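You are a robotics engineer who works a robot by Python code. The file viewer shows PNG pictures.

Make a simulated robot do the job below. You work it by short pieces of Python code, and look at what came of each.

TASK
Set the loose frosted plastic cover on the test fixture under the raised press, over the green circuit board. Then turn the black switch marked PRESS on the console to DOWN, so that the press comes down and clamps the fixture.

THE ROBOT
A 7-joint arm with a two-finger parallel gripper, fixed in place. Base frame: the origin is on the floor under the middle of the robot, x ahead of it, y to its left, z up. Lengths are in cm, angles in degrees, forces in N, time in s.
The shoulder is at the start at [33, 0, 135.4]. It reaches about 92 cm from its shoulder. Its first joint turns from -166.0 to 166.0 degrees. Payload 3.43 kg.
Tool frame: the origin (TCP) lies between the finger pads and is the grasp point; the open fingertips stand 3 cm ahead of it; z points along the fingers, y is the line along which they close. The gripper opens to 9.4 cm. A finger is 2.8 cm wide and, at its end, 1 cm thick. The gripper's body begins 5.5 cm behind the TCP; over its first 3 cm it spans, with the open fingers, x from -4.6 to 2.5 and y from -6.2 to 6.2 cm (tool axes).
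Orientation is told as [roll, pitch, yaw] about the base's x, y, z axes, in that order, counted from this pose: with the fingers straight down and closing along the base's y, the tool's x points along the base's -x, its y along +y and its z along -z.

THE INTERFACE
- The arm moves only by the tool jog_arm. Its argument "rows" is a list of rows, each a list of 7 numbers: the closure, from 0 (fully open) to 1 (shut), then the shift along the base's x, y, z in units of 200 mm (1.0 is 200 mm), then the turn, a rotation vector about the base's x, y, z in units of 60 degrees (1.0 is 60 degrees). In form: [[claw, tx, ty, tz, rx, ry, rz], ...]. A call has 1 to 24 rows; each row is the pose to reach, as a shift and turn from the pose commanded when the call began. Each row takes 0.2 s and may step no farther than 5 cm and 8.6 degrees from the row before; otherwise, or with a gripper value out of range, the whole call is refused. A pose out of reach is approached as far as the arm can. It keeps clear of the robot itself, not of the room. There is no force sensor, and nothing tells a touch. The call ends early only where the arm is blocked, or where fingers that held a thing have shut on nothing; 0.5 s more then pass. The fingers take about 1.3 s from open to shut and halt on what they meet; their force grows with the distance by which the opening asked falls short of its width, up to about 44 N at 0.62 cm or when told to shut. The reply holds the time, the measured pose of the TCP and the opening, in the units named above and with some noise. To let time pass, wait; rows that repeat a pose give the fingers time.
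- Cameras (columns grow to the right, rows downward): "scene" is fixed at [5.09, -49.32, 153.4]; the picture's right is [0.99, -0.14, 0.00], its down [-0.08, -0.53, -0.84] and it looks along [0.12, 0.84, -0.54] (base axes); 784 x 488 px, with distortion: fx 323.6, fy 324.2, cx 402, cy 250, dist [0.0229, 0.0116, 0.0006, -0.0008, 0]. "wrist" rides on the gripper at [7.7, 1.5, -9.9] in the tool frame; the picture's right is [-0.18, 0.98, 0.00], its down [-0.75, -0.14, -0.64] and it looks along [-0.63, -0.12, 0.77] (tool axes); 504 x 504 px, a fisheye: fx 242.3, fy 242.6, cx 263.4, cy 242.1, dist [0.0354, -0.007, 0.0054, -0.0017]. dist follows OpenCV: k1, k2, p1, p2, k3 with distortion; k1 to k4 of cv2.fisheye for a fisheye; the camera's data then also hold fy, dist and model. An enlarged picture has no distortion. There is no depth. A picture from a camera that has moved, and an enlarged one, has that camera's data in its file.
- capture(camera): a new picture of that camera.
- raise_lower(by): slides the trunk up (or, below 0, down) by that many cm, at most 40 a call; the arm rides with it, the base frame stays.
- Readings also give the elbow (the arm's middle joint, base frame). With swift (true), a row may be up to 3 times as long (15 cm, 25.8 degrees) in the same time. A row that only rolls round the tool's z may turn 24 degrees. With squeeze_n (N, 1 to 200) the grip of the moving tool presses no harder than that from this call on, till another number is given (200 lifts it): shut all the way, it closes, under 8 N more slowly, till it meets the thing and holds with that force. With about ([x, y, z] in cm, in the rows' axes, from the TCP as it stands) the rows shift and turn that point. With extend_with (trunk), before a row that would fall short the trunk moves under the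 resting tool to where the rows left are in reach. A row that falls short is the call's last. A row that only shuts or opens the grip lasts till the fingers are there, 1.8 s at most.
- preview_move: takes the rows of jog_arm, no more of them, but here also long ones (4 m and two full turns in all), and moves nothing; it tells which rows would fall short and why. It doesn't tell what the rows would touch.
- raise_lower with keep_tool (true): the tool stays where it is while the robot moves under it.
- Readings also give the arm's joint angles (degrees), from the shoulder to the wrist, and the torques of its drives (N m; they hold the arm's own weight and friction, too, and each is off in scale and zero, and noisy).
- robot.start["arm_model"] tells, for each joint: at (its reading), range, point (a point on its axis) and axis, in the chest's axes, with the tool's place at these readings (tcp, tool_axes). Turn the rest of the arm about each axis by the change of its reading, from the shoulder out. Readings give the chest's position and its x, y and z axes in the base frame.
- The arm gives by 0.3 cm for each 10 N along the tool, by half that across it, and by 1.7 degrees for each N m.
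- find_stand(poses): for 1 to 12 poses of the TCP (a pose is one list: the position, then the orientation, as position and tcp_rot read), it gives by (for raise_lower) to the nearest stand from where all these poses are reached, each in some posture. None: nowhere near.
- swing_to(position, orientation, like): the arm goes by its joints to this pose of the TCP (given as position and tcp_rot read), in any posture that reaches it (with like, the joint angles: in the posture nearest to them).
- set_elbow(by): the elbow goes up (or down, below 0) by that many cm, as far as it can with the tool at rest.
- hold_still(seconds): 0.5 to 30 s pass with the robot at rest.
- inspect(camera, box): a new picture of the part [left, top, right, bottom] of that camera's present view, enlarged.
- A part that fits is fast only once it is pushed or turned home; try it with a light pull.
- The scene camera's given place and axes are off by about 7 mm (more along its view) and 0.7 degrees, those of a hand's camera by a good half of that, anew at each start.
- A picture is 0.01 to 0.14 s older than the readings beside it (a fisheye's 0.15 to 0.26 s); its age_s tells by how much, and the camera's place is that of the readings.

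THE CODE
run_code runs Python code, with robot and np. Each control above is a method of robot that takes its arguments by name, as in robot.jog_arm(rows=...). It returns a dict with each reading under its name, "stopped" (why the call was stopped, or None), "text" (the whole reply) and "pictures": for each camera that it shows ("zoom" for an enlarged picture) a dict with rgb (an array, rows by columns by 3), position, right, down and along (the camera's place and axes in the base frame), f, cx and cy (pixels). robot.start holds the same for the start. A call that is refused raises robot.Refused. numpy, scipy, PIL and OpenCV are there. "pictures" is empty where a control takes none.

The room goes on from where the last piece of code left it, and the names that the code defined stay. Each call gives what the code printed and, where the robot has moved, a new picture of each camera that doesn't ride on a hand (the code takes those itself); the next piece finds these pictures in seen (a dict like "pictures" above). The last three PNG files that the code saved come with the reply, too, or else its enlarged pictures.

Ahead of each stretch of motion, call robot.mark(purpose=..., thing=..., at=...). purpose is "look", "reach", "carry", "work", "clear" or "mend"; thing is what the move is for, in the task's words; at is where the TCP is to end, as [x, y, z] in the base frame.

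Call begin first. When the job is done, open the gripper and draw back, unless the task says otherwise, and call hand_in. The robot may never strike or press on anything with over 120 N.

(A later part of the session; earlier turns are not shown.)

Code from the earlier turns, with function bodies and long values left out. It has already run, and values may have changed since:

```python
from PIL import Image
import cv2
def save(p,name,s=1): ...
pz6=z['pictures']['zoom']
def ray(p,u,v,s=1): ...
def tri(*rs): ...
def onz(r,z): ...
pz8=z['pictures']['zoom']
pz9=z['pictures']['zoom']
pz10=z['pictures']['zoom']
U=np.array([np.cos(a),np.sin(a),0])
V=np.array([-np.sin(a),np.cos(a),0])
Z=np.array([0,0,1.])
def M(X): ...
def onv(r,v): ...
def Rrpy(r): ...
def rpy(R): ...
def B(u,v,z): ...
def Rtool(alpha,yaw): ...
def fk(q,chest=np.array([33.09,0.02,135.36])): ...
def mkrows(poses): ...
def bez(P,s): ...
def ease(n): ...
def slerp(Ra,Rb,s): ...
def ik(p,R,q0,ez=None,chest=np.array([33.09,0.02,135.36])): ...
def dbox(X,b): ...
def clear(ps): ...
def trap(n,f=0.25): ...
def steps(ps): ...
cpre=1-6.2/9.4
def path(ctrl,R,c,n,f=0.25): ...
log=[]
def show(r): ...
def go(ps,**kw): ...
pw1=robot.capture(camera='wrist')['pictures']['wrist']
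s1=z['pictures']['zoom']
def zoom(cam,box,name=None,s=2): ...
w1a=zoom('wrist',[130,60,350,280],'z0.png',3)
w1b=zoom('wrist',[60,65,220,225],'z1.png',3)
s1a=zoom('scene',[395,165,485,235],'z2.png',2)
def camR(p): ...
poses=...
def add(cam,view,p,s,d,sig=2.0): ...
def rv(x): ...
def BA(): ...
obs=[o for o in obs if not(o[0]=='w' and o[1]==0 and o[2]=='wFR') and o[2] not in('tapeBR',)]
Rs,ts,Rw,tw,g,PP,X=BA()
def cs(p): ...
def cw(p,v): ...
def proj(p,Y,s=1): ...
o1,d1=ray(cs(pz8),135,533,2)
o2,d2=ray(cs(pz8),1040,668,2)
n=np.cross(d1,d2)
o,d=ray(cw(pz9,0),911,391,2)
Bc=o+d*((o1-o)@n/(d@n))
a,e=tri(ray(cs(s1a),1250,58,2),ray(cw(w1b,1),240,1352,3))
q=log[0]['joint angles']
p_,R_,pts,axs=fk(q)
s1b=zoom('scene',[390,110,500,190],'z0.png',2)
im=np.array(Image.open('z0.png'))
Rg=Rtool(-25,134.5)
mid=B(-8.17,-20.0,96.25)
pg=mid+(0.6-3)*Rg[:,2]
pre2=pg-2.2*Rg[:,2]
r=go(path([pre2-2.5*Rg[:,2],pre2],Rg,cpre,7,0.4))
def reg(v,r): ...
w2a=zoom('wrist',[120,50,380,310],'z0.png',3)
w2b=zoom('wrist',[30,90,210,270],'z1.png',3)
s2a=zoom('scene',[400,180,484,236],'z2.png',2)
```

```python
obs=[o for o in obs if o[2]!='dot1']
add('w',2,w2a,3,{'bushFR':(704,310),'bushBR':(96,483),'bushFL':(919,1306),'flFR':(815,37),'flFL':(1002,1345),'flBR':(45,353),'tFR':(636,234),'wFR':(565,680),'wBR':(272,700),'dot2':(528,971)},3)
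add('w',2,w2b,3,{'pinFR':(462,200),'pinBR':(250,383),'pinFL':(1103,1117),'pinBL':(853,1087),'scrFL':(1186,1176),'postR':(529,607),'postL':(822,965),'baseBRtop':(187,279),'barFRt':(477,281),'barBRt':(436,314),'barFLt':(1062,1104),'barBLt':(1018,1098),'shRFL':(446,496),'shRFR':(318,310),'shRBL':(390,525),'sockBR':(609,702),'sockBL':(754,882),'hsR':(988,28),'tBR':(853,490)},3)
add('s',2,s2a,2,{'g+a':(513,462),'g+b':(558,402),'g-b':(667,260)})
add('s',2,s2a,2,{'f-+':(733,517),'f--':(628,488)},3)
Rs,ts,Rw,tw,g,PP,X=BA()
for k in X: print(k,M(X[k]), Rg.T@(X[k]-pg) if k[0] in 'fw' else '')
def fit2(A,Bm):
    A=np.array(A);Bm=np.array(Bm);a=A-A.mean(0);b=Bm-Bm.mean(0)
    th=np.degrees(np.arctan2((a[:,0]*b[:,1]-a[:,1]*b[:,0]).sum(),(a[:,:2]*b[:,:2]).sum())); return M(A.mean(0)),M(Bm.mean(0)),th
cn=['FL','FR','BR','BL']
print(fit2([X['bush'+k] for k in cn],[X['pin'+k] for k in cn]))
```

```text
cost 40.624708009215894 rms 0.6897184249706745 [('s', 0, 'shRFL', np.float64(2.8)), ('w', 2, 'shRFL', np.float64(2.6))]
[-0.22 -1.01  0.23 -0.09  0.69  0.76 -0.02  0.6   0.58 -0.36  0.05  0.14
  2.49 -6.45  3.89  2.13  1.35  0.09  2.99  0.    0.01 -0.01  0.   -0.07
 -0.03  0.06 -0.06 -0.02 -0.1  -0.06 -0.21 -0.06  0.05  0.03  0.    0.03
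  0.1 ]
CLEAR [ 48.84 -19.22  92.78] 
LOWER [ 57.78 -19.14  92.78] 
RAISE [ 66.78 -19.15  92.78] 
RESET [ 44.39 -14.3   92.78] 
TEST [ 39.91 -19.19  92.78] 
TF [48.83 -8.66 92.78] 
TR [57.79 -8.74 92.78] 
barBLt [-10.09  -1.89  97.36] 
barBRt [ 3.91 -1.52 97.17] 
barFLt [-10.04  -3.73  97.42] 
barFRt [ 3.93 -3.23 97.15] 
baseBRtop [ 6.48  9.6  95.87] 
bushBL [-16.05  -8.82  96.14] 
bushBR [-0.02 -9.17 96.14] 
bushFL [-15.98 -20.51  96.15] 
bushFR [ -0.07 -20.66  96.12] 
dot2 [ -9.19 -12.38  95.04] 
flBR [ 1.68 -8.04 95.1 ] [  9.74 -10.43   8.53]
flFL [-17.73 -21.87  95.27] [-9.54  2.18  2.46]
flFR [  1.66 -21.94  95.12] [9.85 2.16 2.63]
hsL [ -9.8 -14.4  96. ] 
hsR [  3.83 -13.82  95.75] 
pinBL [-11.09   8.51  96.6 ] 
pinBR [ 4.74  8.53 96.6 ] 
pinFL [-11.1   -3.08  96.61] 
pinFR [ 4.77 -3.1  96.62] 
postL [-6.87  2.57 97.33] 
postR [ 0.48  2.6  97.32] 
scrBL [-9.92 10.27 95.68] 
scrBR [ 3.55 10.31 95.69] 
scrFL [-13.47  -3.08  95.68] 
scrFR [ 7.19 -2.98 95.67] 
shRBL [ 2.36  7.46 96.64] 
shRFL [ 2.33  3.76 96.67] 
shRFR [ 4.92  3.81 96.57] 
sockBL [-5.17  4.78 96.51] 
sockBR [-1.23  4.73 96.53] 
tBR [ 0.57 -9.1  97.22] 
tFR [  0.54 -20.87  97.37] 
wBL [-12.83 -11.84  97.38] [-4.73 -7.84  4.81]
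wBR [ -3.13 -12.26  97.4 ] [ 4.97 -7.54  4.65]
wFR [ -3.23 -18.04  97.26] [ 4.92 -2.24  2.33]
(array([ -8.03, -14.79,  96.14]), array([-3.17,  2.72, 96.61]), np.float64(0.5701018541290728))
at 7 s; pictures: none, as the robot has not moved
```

```python
pg=pg+0.1*U+0.1*Rg[:,2]+0.03*V
robot.mark(purpose='reach',thing='frosted plastic cover',at=[float(x) for x in pg])
ps=path([pg],Rg,cpre,4,0.5)+[(pg,Rg,1.0)]
r=go(ps,squeeze_n=25); reg(3,r)
w3a=zoom('wrist',[110,40,380,310],'z0.png',3)
s3a=zoom('scene',[400,180,484,236],'z2.png',2)
```

```text
time_s: 9.8
position: [29.97, 59.7, 98.41]
tcp_rot: [-24.9, -0.1, 134.3]
width: 4.62
joint angles: [-58.0, 76.7, -109.4, 93.6, 51.5, -82.5, 27.1]
joint torques: [-0.81, 21.87, 8.24, 1.94, -1.59, -0.02, -0.14]
elbow: [48.91, 32.4, 125.5]
joints allow a turn about the tool's z of: [190.0, -40.0]
trunk travel left (down, up): [-54.9, 6.1]
chest position: [33.09, 0.03, 135.35]
chest axes: [[1.0, 0.0, -0.0001], [0.0, 1.0, -0.0002], [0.0001, 0.0002, 1.0]]
M [ -7.94 -21.09  98.41]
err [-0.01 -0.2   0.08] [ 0.    0.14 -0.2 ]
at 10 s; pictures: scene, z0.png, z2.png
```

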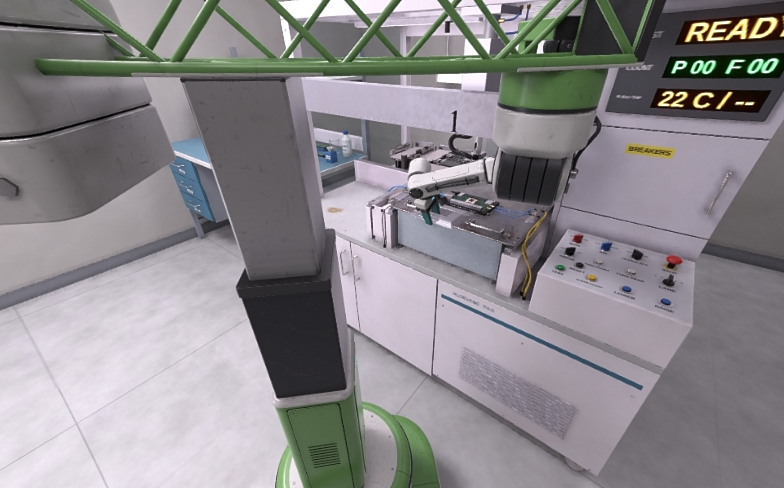

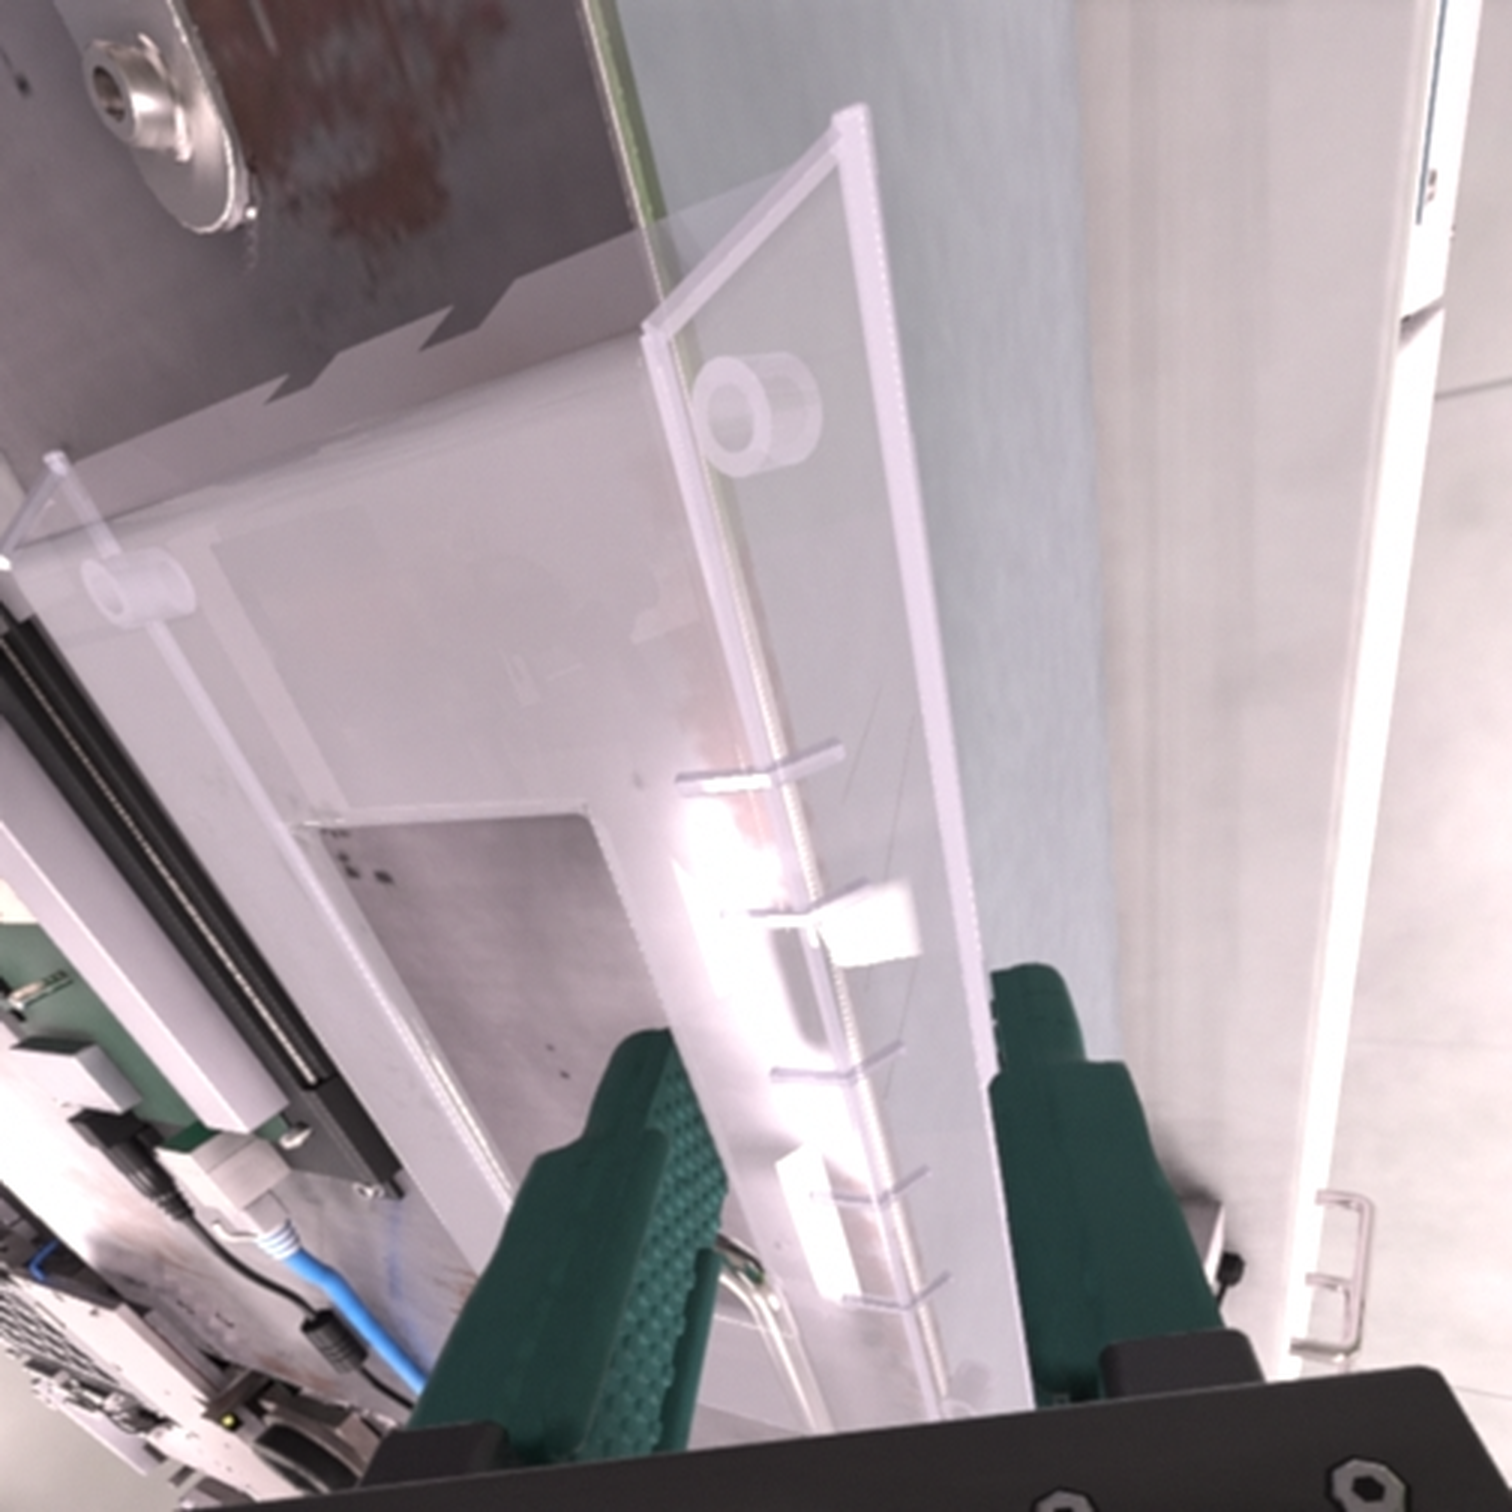

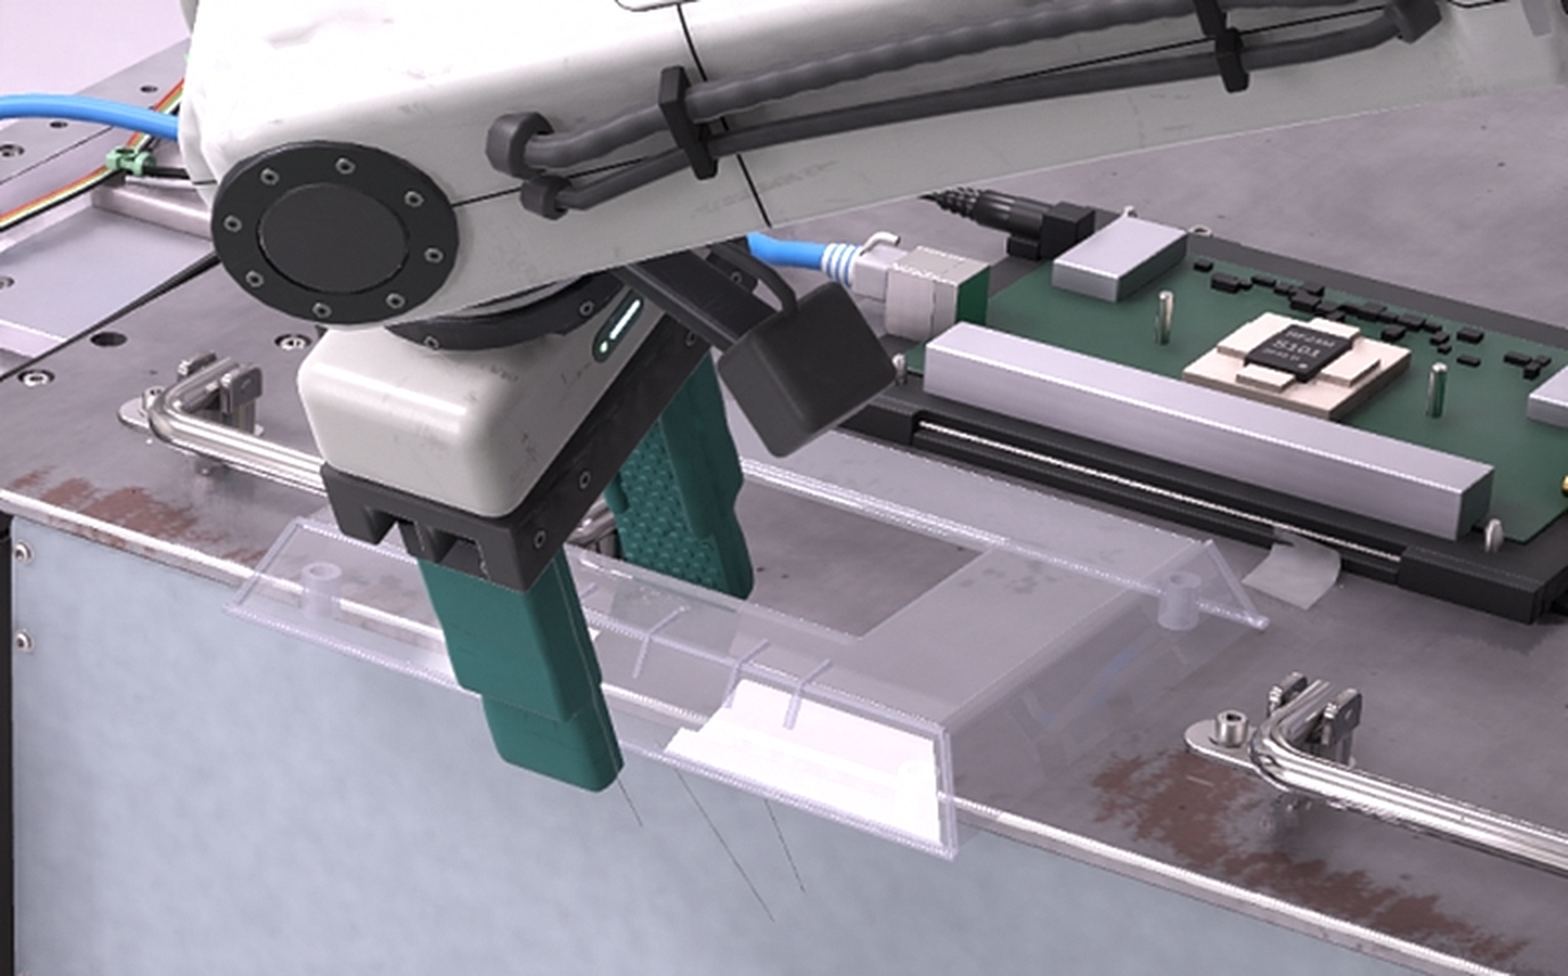

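```python
cb=np.mean([X['bush'+k] for k in cn],0); cp=np.mean([X['pin'+k] for k in cn],0)
def covpose(c,yaw=0,pitch=0):
    D=rv(np.array([0,0,yaw]))@rv(U*pitch)
    return c+D@(pg-cb),D@Rg
seat=np.array([cp[0],cp[1],cb[2]+0.83])
pseat,Rseat=covpose(seat,0.57)
robot.mark(purpose='carry',thing='frosted plastic cover',at=[float(x) for x in pseat])
p1,R1=covpose(cb+4.0*Z+0.6*V+0.2*U,0,4)
r=go(path([pg+2.8*Z,p1],R1,1.0,6,0.5)); reg(4,r)
w4a=zoom('wrist',[110,40,380,310],'z0.png',3)
s4a=zoom('scene',[400,170,500,236],'z2.png',2)
```

```text
time_s: 11.4
position: [30.34, 60.15, 101.99]
tcp_rot: [-28.8, -0.1, 134.6]
width: 4.62
joint angles: [-57.0, 79.2, -108.2, 97.4, 50.1, -86.3, 28.3]
joint torques: [0.08, 22.54, 8.44, 1.34, -1.68, -0.06, -0.12]
elbow: [49.69, 32.27, 127.17]
joints allow a turn about the tool's z of: [200.0, -20.0]
trunk travel left (down, up): [-54.9, 6.1]
chest position: [33.09, 0.02, 135.35]
chest axes: [[1.0, 0.0, -0.0001], [0.0, 1.0, -0.0002], [0.0001, 0.0002, 1.0]]
M [ -8.   -20.51 101.99]
err [-0.11  0.06  0.09] [-0.09  0.19  0.1 ]
at 11 s; pictures: scene, z0.png, z2.png
```

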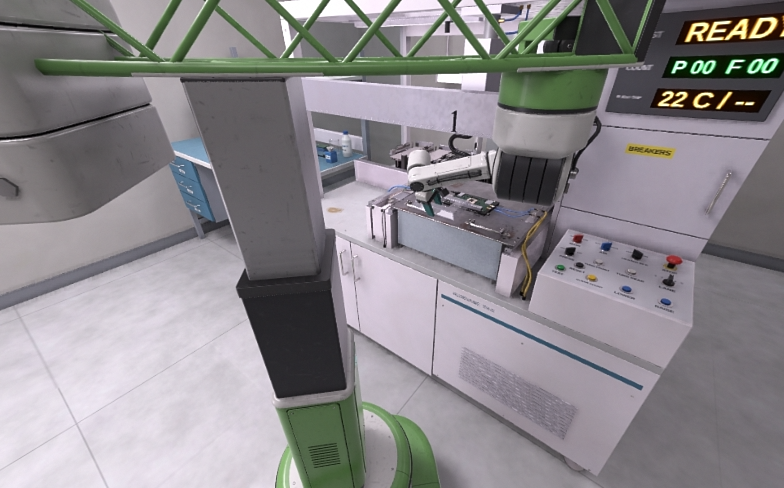

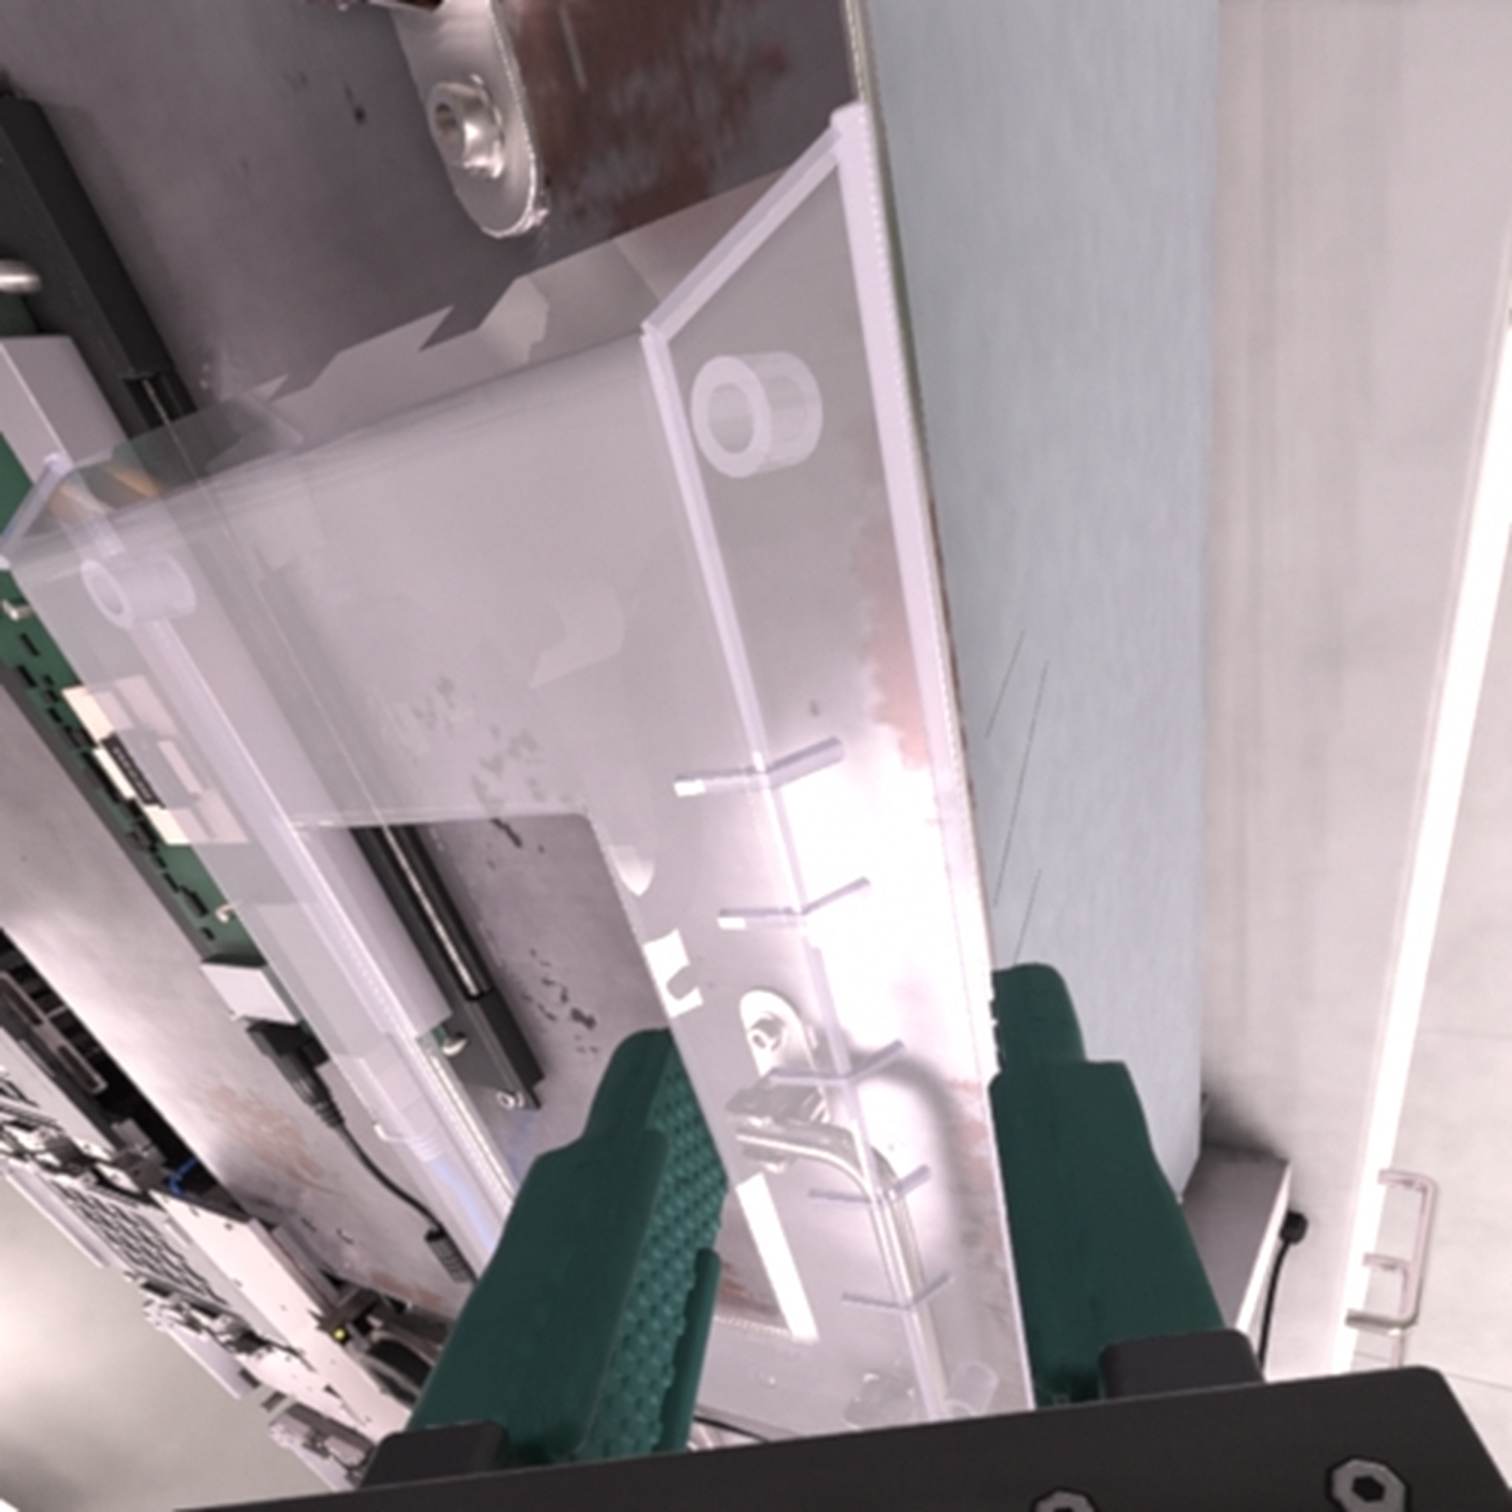

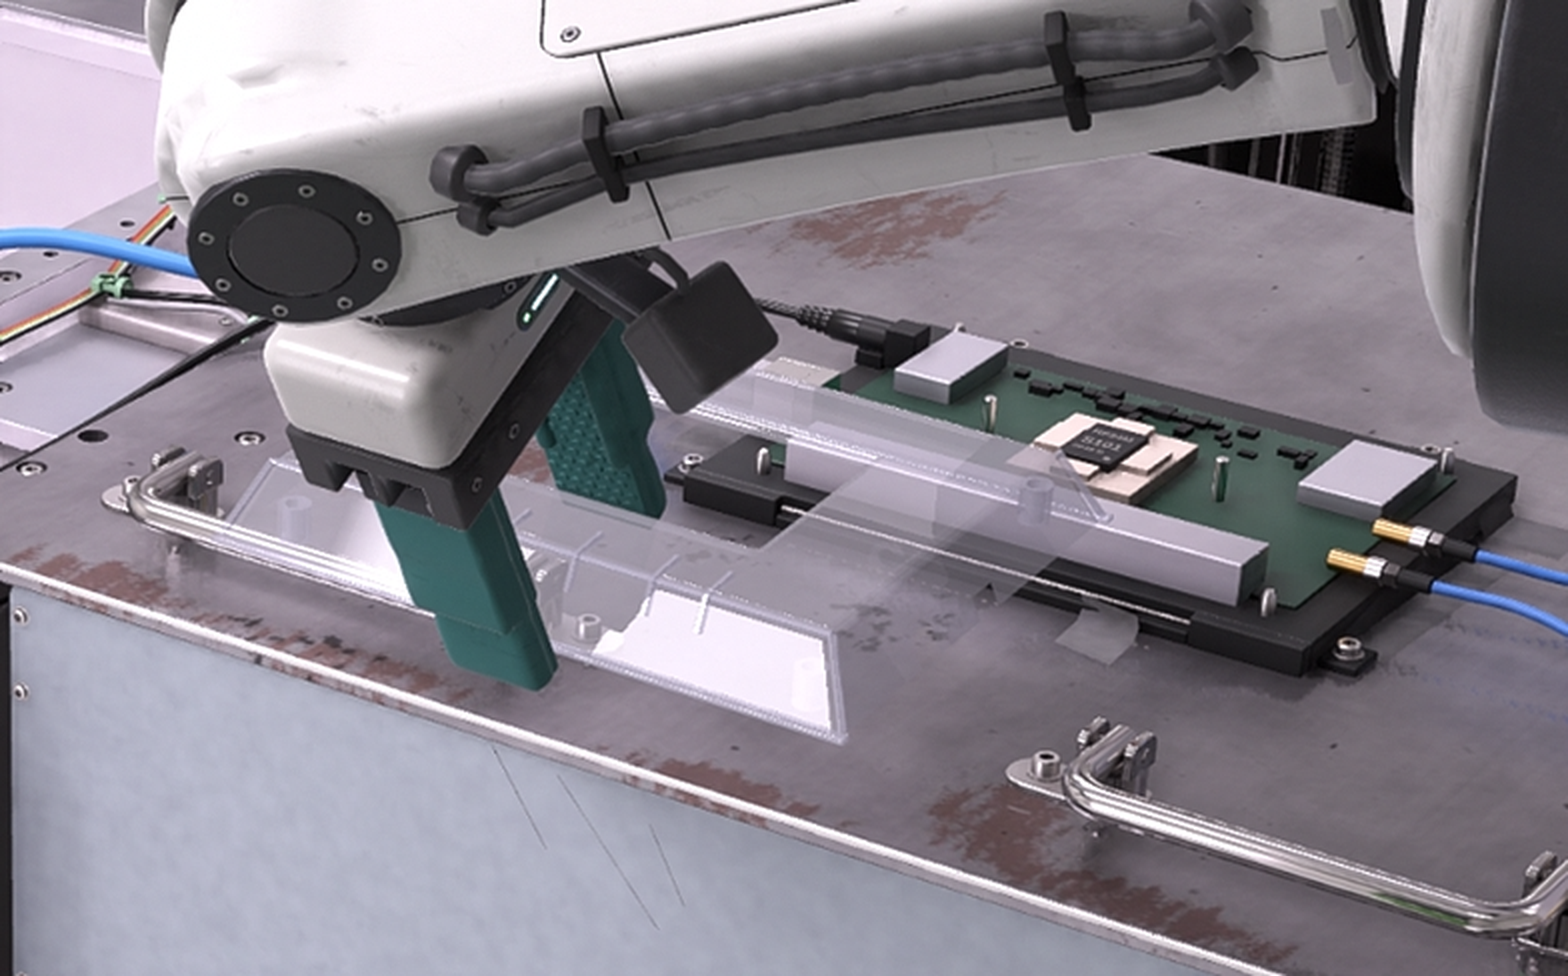

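```python
a,e=tri(ray(cs(pz6),410,355,2),ray(cw(w2b,2),967,1125,3),ray(cw(w1b,1),1068,1347,3)); print('eth top',M(a),e)
a,e=tri(ray(cs(pz6),287,320,2),ray(cw(w2b,2),1030,1212,3)); print('eth latch',M(a),e)
a,e=tri(ray(cs(pz10),795,585,2),ray(cw(pw1,1),27,467,2)); print('gland',M(a),e)
a,e=tri(ray(cs(pz10),445,375,2),ray(cw(pw1,1),70,672,2)); print('loop',M(a),e)
a,e=tri(ray(cs(s1a),1372,118,2),ray(cw(w1b,1),88,1103,3)); print('head FR bottom',M(a),e)
c1=cb+4.0*Z+0.6*V+0.2*U
def carry(n=16):
    ctrl=[c1,c1+6*V+2.5*U,seat-3*V+2.9*Z,seat+0.0*V+3.0*Z,seat+1.25*Z]
    pit=[4,7,9,7,0]; out=[];cc=[]
    for s in trap(n,0.3):
        c=bez(ctrl,s); pt=float(bez([[x] for x in pit],s)[0]); p,R=covpose(c,0.57*s,pt); out.append((p,R,1.0)); cc.append((c,pt))
    return out,cc
ps,cc=carry()
q=np.array(log[-1]['joint angles'])
for (p,R,_),(c,pt) in zip(ps,cc):
    q,_=ik(p,R,q,127); _,_,pts,axs=fk(q); ax=axs[5]; e1=np.cross(ax,R[:,2])
    ring=[pts[5]+k*ax+4.2*(np.cos(t)*e1+np.sin(t)*R[:,2]) for k in(-3,0,4.6) for t in np.linspace(0,6.28,36)]
    body=[p+R@np.array([x,-5.7,z]) for x in(-3,0,2.5) for z in np.linspace(-5.5,-11.5,8)]
    print(M(c)-M(seat),round(pt,1),'beam',round(min(dbox(x,([-85,-13,127],[21,-7,141])) for x in ring),1),'head',round(min(dbox(x,([-7.5,-0.3,109.8],[1.2,6,160])) for x in body),1))
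print(robot.preview_move(rows=mkrows(ps))['text'],steps(ps))
```

```text
eth top [-11.09   1.25  97.52] [0.03 0.02 0.03]
eth latch [-13.55   0.75  97.8 ] [0.03 0.03]
gland [ -2.11  -0.08 115.89] [0.14 0.14]
loop [-10.44  -5.27 121.51] [0.27 0.27]
head FR bottom [  1.01   0.55 109.91] [0.02 0.02]
[ -4.53 -16.59   3.17] 4.2 beam 12.6 head 17.6
[ -4.16 -15.67   3.17] 4.6 beam 12.0 head 16.7
[ -3.6  -14.19   3.15] 5.2 beam 10.9 head 15.4
[ -2.95 -12.33   3.13] 5.9 beam 9.7 head 13.6
[ -2.3  -10.31   3.09] 6.5 beam 8.3 head 11.7
[-1.73 -8.37  3.04] 6.9 beam 7.0 head 9.8
[-1.23 -6.55  2.98] 7.2 beam 5.8 head 8.0
[-0.83 -4.91  2.91] 7.1 beam 4.7 head 6.4
[-0.52 -3.47  2.8 ] 6.8 beam 3.7 head 5.0
[-0.29 -2.27  2.66] 6.2 beam 2.9 head 3.7
[-0.13 -1.32  2.46] 5.3 beam 2.4 head 2.7
[-0.05 -0.63  2.2 ] 4.1 beam 2.3 head 2.1
[-0.01 -0.22  1.89] 2.7 beam 2.2 head 1.6
[-0.   -0.05  1.58] 1.3 beam 2.2 head 1.3
[-0.   -0.    1.34] 0.4 beam 2.3 head 1.2
[0.   0.   1.25] 0.0 beam 2.3 head 1.1
every row is in reach (np.float64(2.1075118153242403), np.float64(1.422637289946232))
at 11 s; pictures: scene
```

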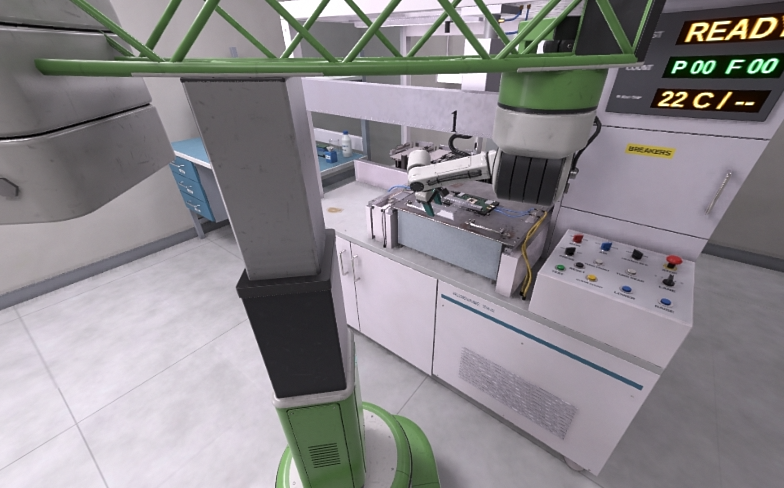

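```python
hs=np.array([(745,592),(680,562),(610,530),(540,515),(480,480),(450,420),(447,360),(475,305),(530,287),(600,292),(670,300),(720,285)],float)
hw=np.array([(35,490),(48,530),(70,562),(97,592),(107,625),(97,660),(68,676),(35,672),(8,650)],float)
def dens(P,n): 
    L=np.r_[0,np.cumsum(np.linalg.norm(np.diff(P,axis=0),axis=1))]; t=np.linspace(0,L[-1],n); return np.c_[np.interp(t,L,P[:,0]),np.interp(t,L,P[:,1])]
rs=[ray(cs(pz10),*p,2) for p in dens(hs,200)]
for p in hw:
    rw=ray(cw(pw1,1),*p,2); T=[tri(r_,rw) for r_ in rs]; e=np.array([t[1][0] for t in T])
    idx=[i for i in range(200) if e[i]<=e[max(i-1,0)] and e[i]<=e[min(i+1,199)] and e[i]<0.4]
    print(p,[(i,M(T[i][0]),round(e[i],2)) for i in idx])
pw4=robot.capture(camera='wrist')['pictures']['wrist']; save(pw4,'w0.png',2)
```

```text
[ 35. 490.] [(2, array([ -2.94,  -2.06, 116.23]), np.float64(0.0))]
[ 48. 530.] [(24, array([ -4.84,  -2.88, 117.03]), np.float64(0.0))]
[ 70. 562.] [(43, array([ -7.15,  -2.33, 117.27]), np.float64(0.0))]
[ 97. 592.] [(64, array([ -9.75,  -1.86, 117.31]), np.float64(0.01)), (171, array([-18.59,  19.64, 117.79]), np.float64(0.01))]
[107. 625.] [(85, array([-11.67,  -1.86, 118.32]), np.float64(0.01)), (143, array([-18.73,  13.09, 119.14]), np.float64(0.01))]
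[ 97. 660.] [(111, array([-13.03,  -1.1 , 120.47]), np.float64(0.0)), (116, array([-13.64,   0.1 , 120.62]), np.float64(0.0))]
[ 68. 676.] [(96, array([ -8.77,  -8.22, 121.13]), np.float64(0.01)), (131, array([-12.1 ,  -1.34, 122.44]), np.float64(0.02))]
[ 35. 672.] [(81, array([ -5.78, -12.05, 121.15]), np.float64(0.01)), (147, array([ -9.9 ,  -2.25, 123.38]), np.float64(0.02))]
[  8. 650.] [(68, array([ -4.07, -13.06, 120.97]), np.float64(0.02)), (166, array([ -7.9 ,  -2.05, 123.48]), np.float64(0.0))]
at 11 s; pictures: w0.png
```

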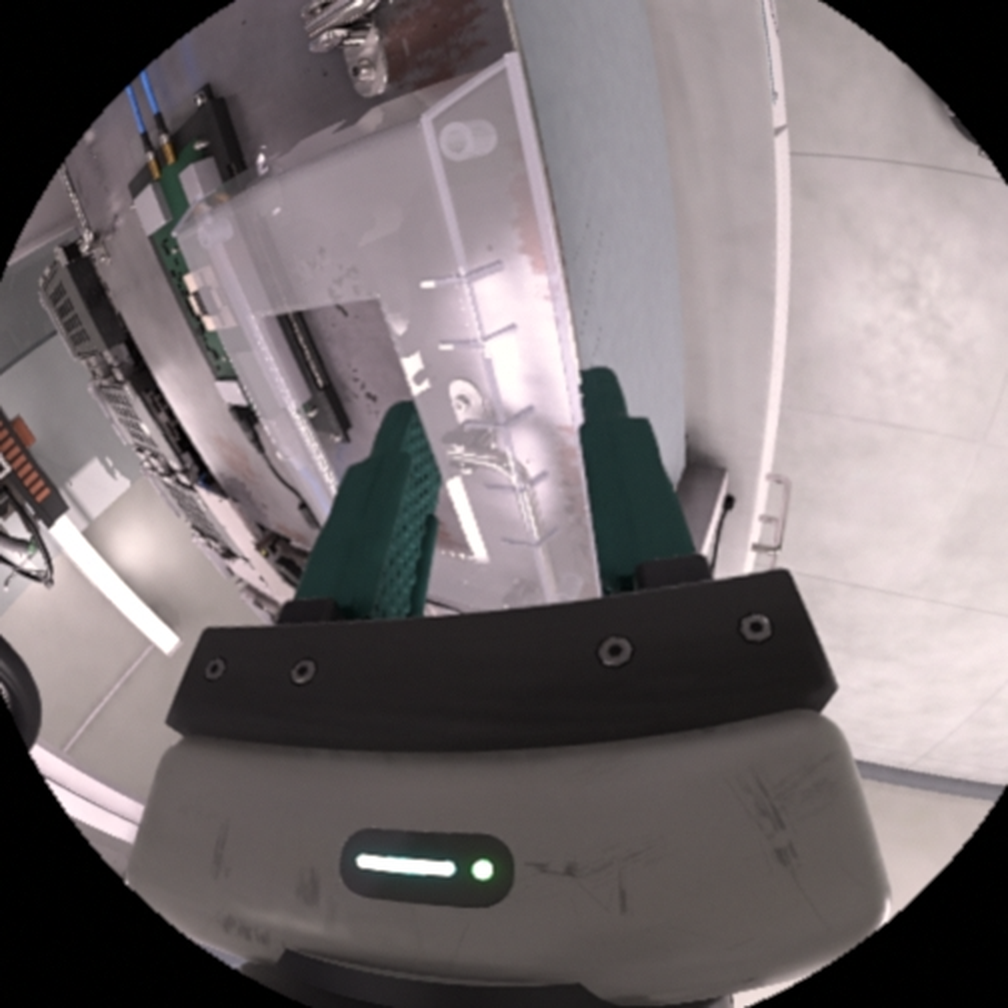

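```python
ps,cc=carry(14)
robot.mark(purpose='carry',thing='frosted plastic cover',at=[float(x) for x in pseat])
r=go(ps); reg(5,r)
w5a=zoom('wrist',[80,10,300,230],'z0.png',3)
s5a=zoom('scene',[436,178,508,222],'z1.png',2)
s5b=zoom('scene',[400,100,600,230],'z2.png',2)
```

```text
time_s: 14.5
position: [45.84, 68.78, 100.54]
tcp_rot: [-25.3, -0.1, 135.0]
width: 4.62
joint angles: [-54.2, 80.0, -108.1, 71.0, 59.0, -68.6, 2.4]
joint torques: [-0.14, 26.75, 7.08, 0.45, -1.72, 0.08, -0.05]
elbow: [51.31, 31.45, 127.91]
joints allow a turn about the tool's z of: [200.0, -40.0]
trunk travel left (down, up): [-54.9, 6.1]
chest position: [33.17, 0.0, 135.41]
chest axes: [[1.0, 0.0, -0.0002], [0.0, 1.0, -0.0002], [0.0002, 0.0002, 1.0]]
M [ -3.14  -3.45 100.54]
err [ 0.   -0.02  0.13] [ 0.28 -0.14 -0.07]
at 15 s; pictures: scene, z0.png, z1.png, z2.png
```

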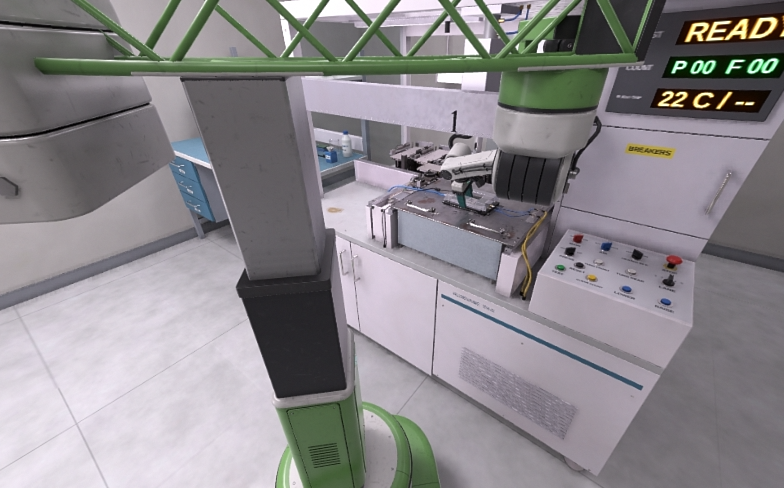

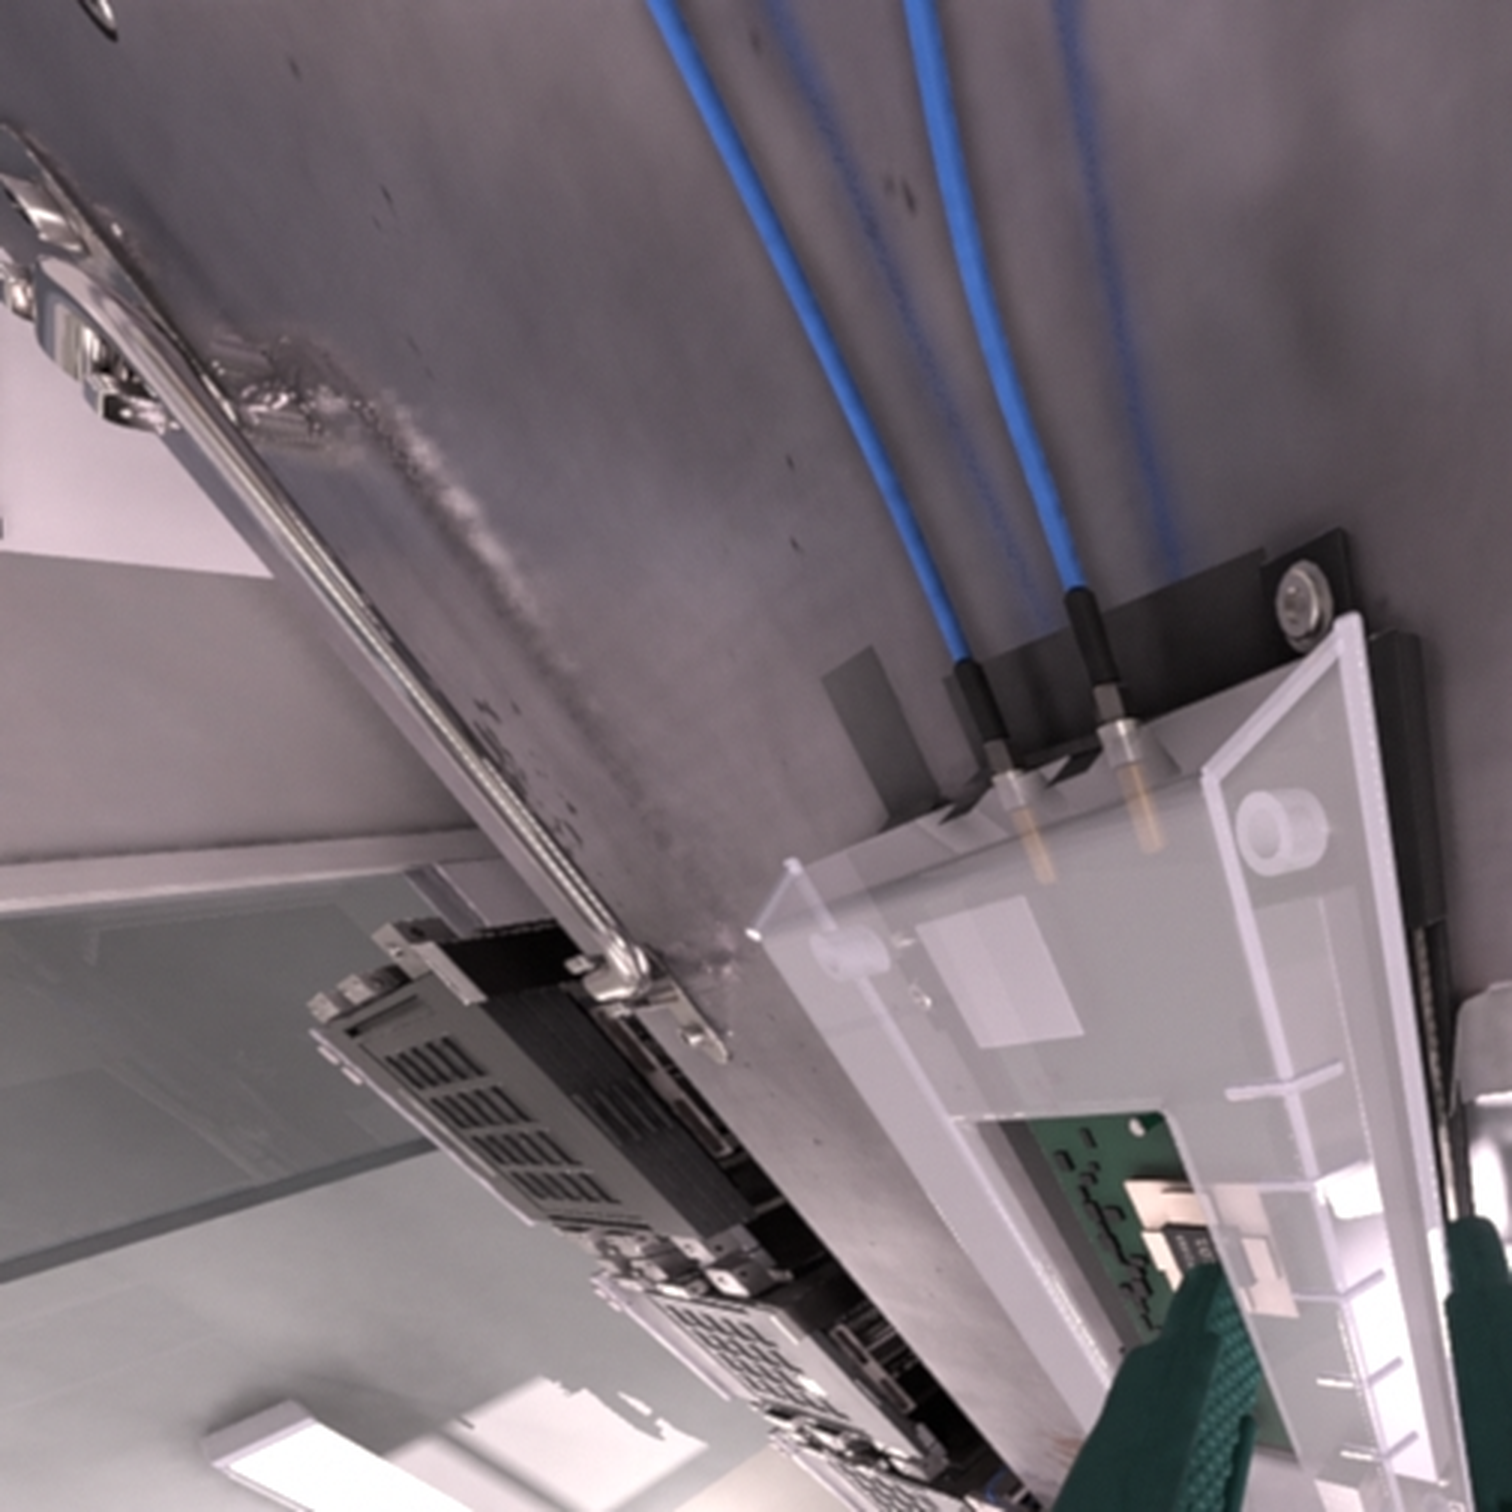

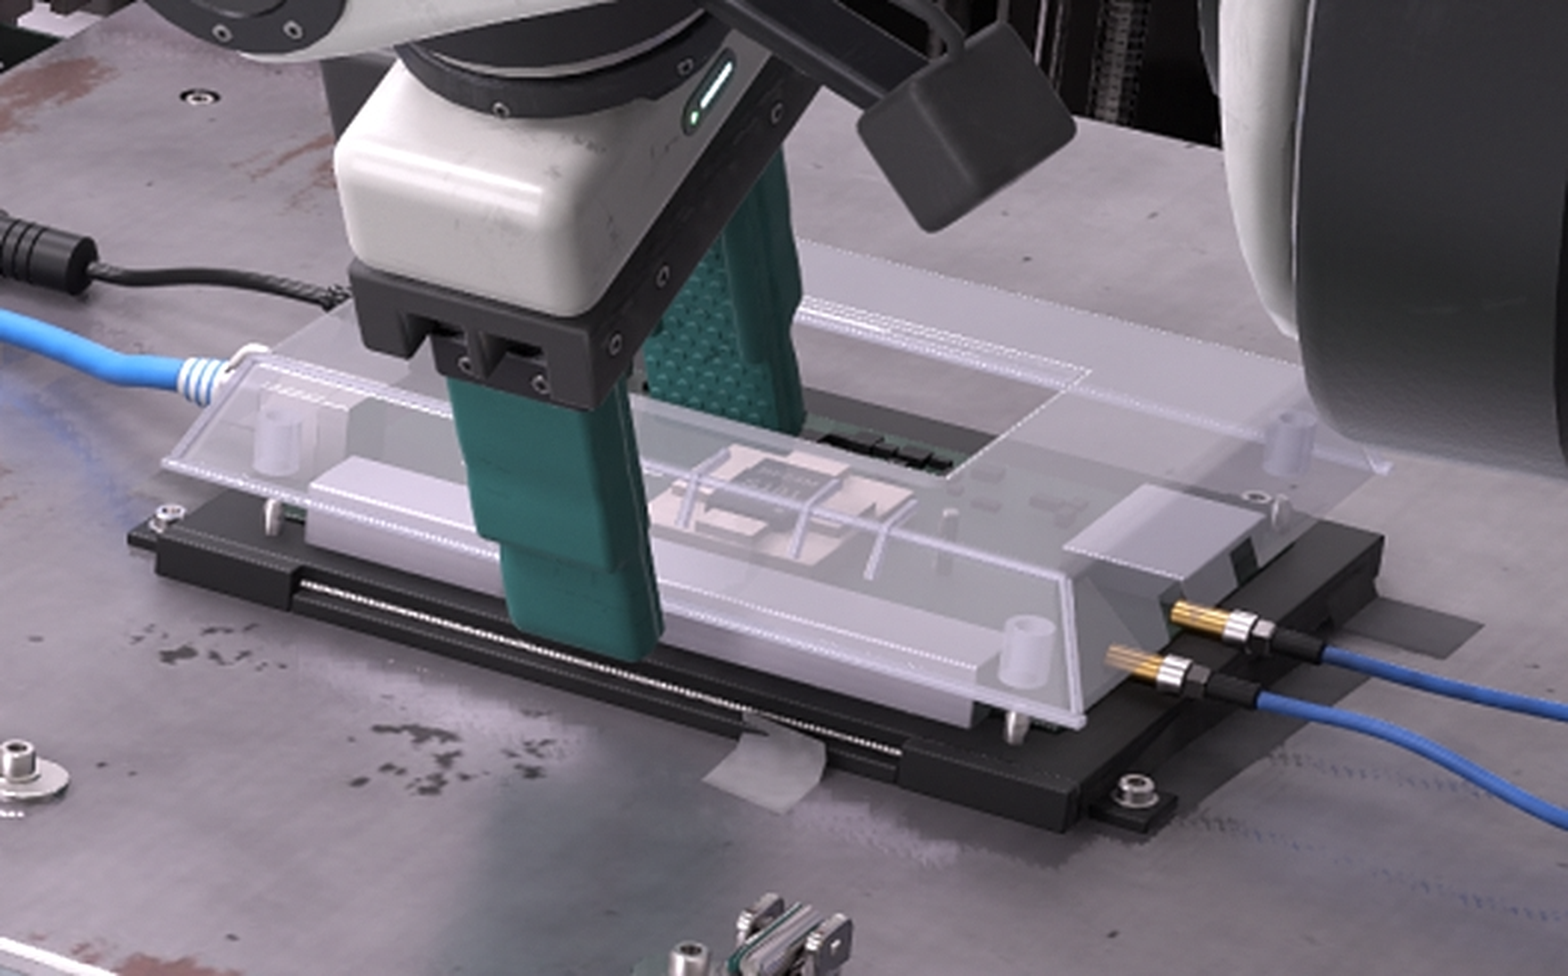

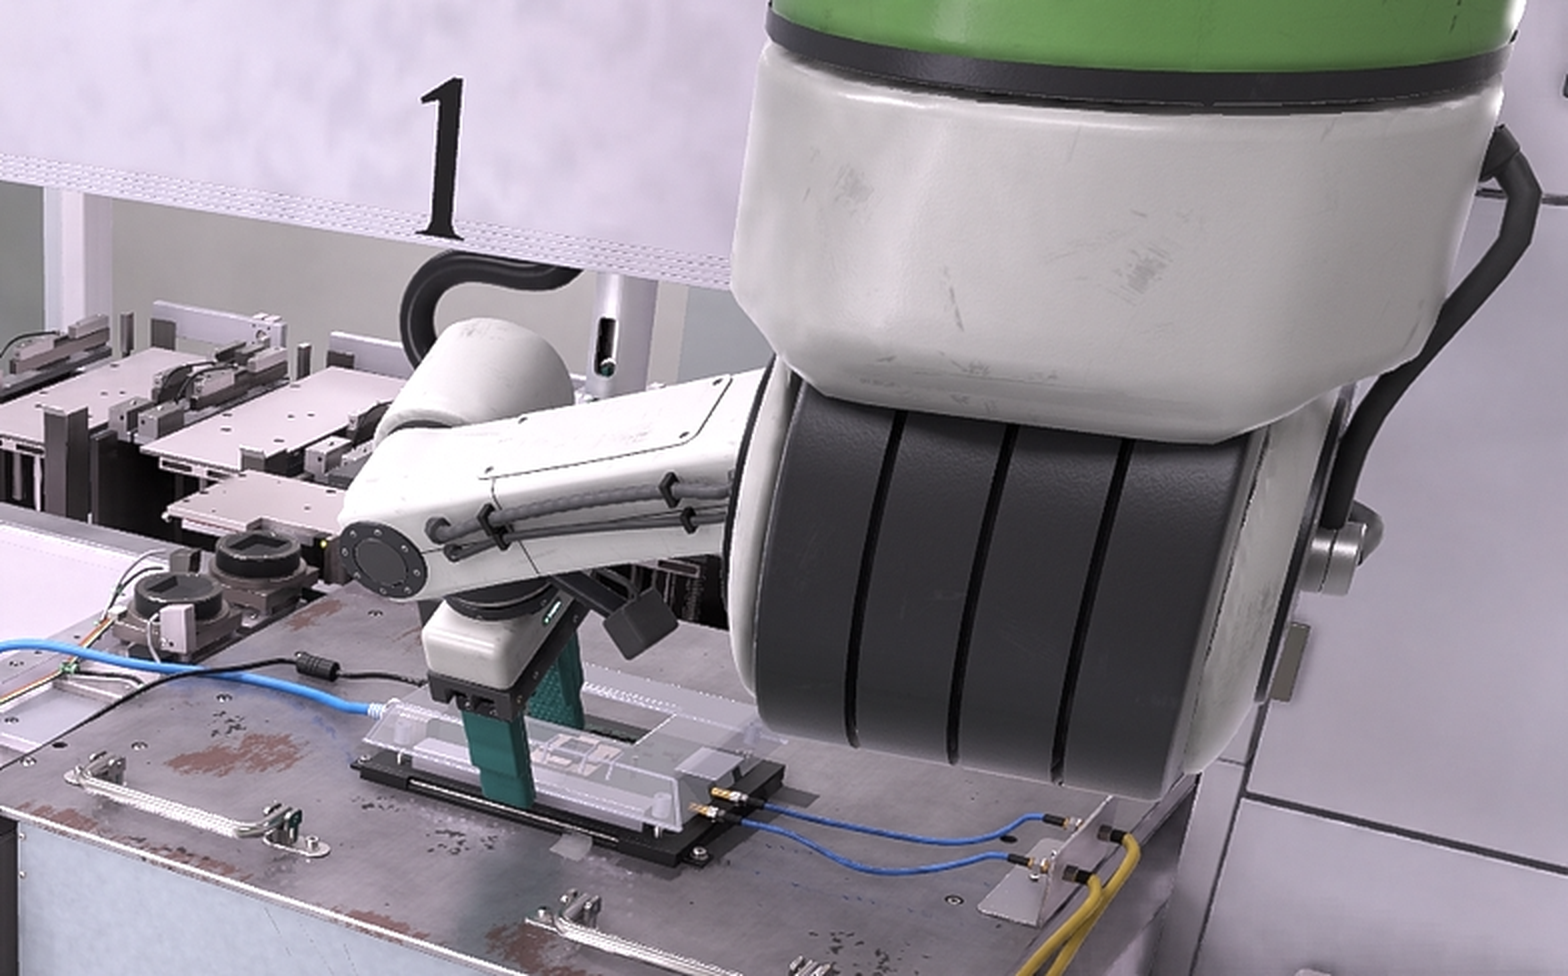

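```python
del poses[3],poses[4]
obs=[o for o in obs if o[2]!='shRFL']
add('w',5,w5a,3,{'scrFR':(1295,603),'scrBR':(919,995),'shRFR':(1023,897),'shRBL':(982,1048),'postR':(1136,1127),'sockBR':(1124,1180),'hFR':(1262,833),'hBR':(826,955),'hflFR':(1352,613),'hflBR':(792,862),'htFR':(1210,773),'hwBR':(952,1118)},3)
add('s',5,s5a,2,{'hFR':(1029,627),'hBR':(1291,420),'hflFR':(1081,724),'hflBR':(1385,468),'htFR':(1066,578),'hwBR':(1089,371),'g+a':(616,344),'g+b':(662,276),'g-b':(777,111)})
Rs,ts,Rw,tw,g,PP,X=BA()
for k in ['pinFR','hFR','pinBR','hBR','pinFL','hflFR','hflBR','baseBRtop','bushFR','flFR','flBR']: print(k,M(X[k]))
print('hFL',M(onz(ray(cs(s5a),277,416,2),X['hFR'][2])))
im=np.array(Image.open('z1.png'))
for k in cn:
    a=proj(cs(s5a),X['pin'+k]-0.7*Z,2);b=proj(cs(s5a),np.r_[X['pin'+k][:2],X['hFR'][2]],2); print(k,b)
    cv2.line(im,tuple(int(round(x)) for x in a),tuple(int(round(x)) for x in b),(255,0,0),1)
Image.fromarray(im).save('z1.png')
w5b=zoom('wrist',[190,25,274,109],'z0.png',2)
```

```text
cost 41.41757395843216 rms 0.6232384183539189 []
[-0.44 -1.02  0.21 -0.06  0.67  0.64 -0.03  0.62  0.58 -0.33  0.05  0.23
  2.47 -6.45  3.91  2.14  1.34  0.09  2.99  0.01  0.    0.    0.03 -0.07
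 -0.03  0.09 -0.05 -0.01 -0.11 -0.08 -0.22 -0.01  0.08  0.03 -0.    0.01
  0.1  -0.06 -0.01 -0.02  0.03  0.02 -0.01]
pinFR [ 4.82 -3.04 96.61]
hFR [ 4.85 -3.03 98.19]
pinBR [ 4.81  8.61 96.6 ]
hBR [ 4.84  8.5  98.28]
pinFL [-11.07  -2.98  96.61]
hflFR [ 6.64 -4.42 97.26]
hflBR [ 6.5   9.42 97.36]
baseBRtop [ 6.55  9.67 95.87]
bushFR [ -0.05 -20.62  96.12]
flFR [  1.67 -21.91  95.12]
flBR [ 1.71 -7.97 95.09]
hFL [-11.27  -2.73  98.19]
FL [279.23 422.6 ]
FR [1027.82  626.48]
BR [1291.52  421.62]
BL [568.86 240.99]
at 15 s; pictures: z1.png, z0.png
```

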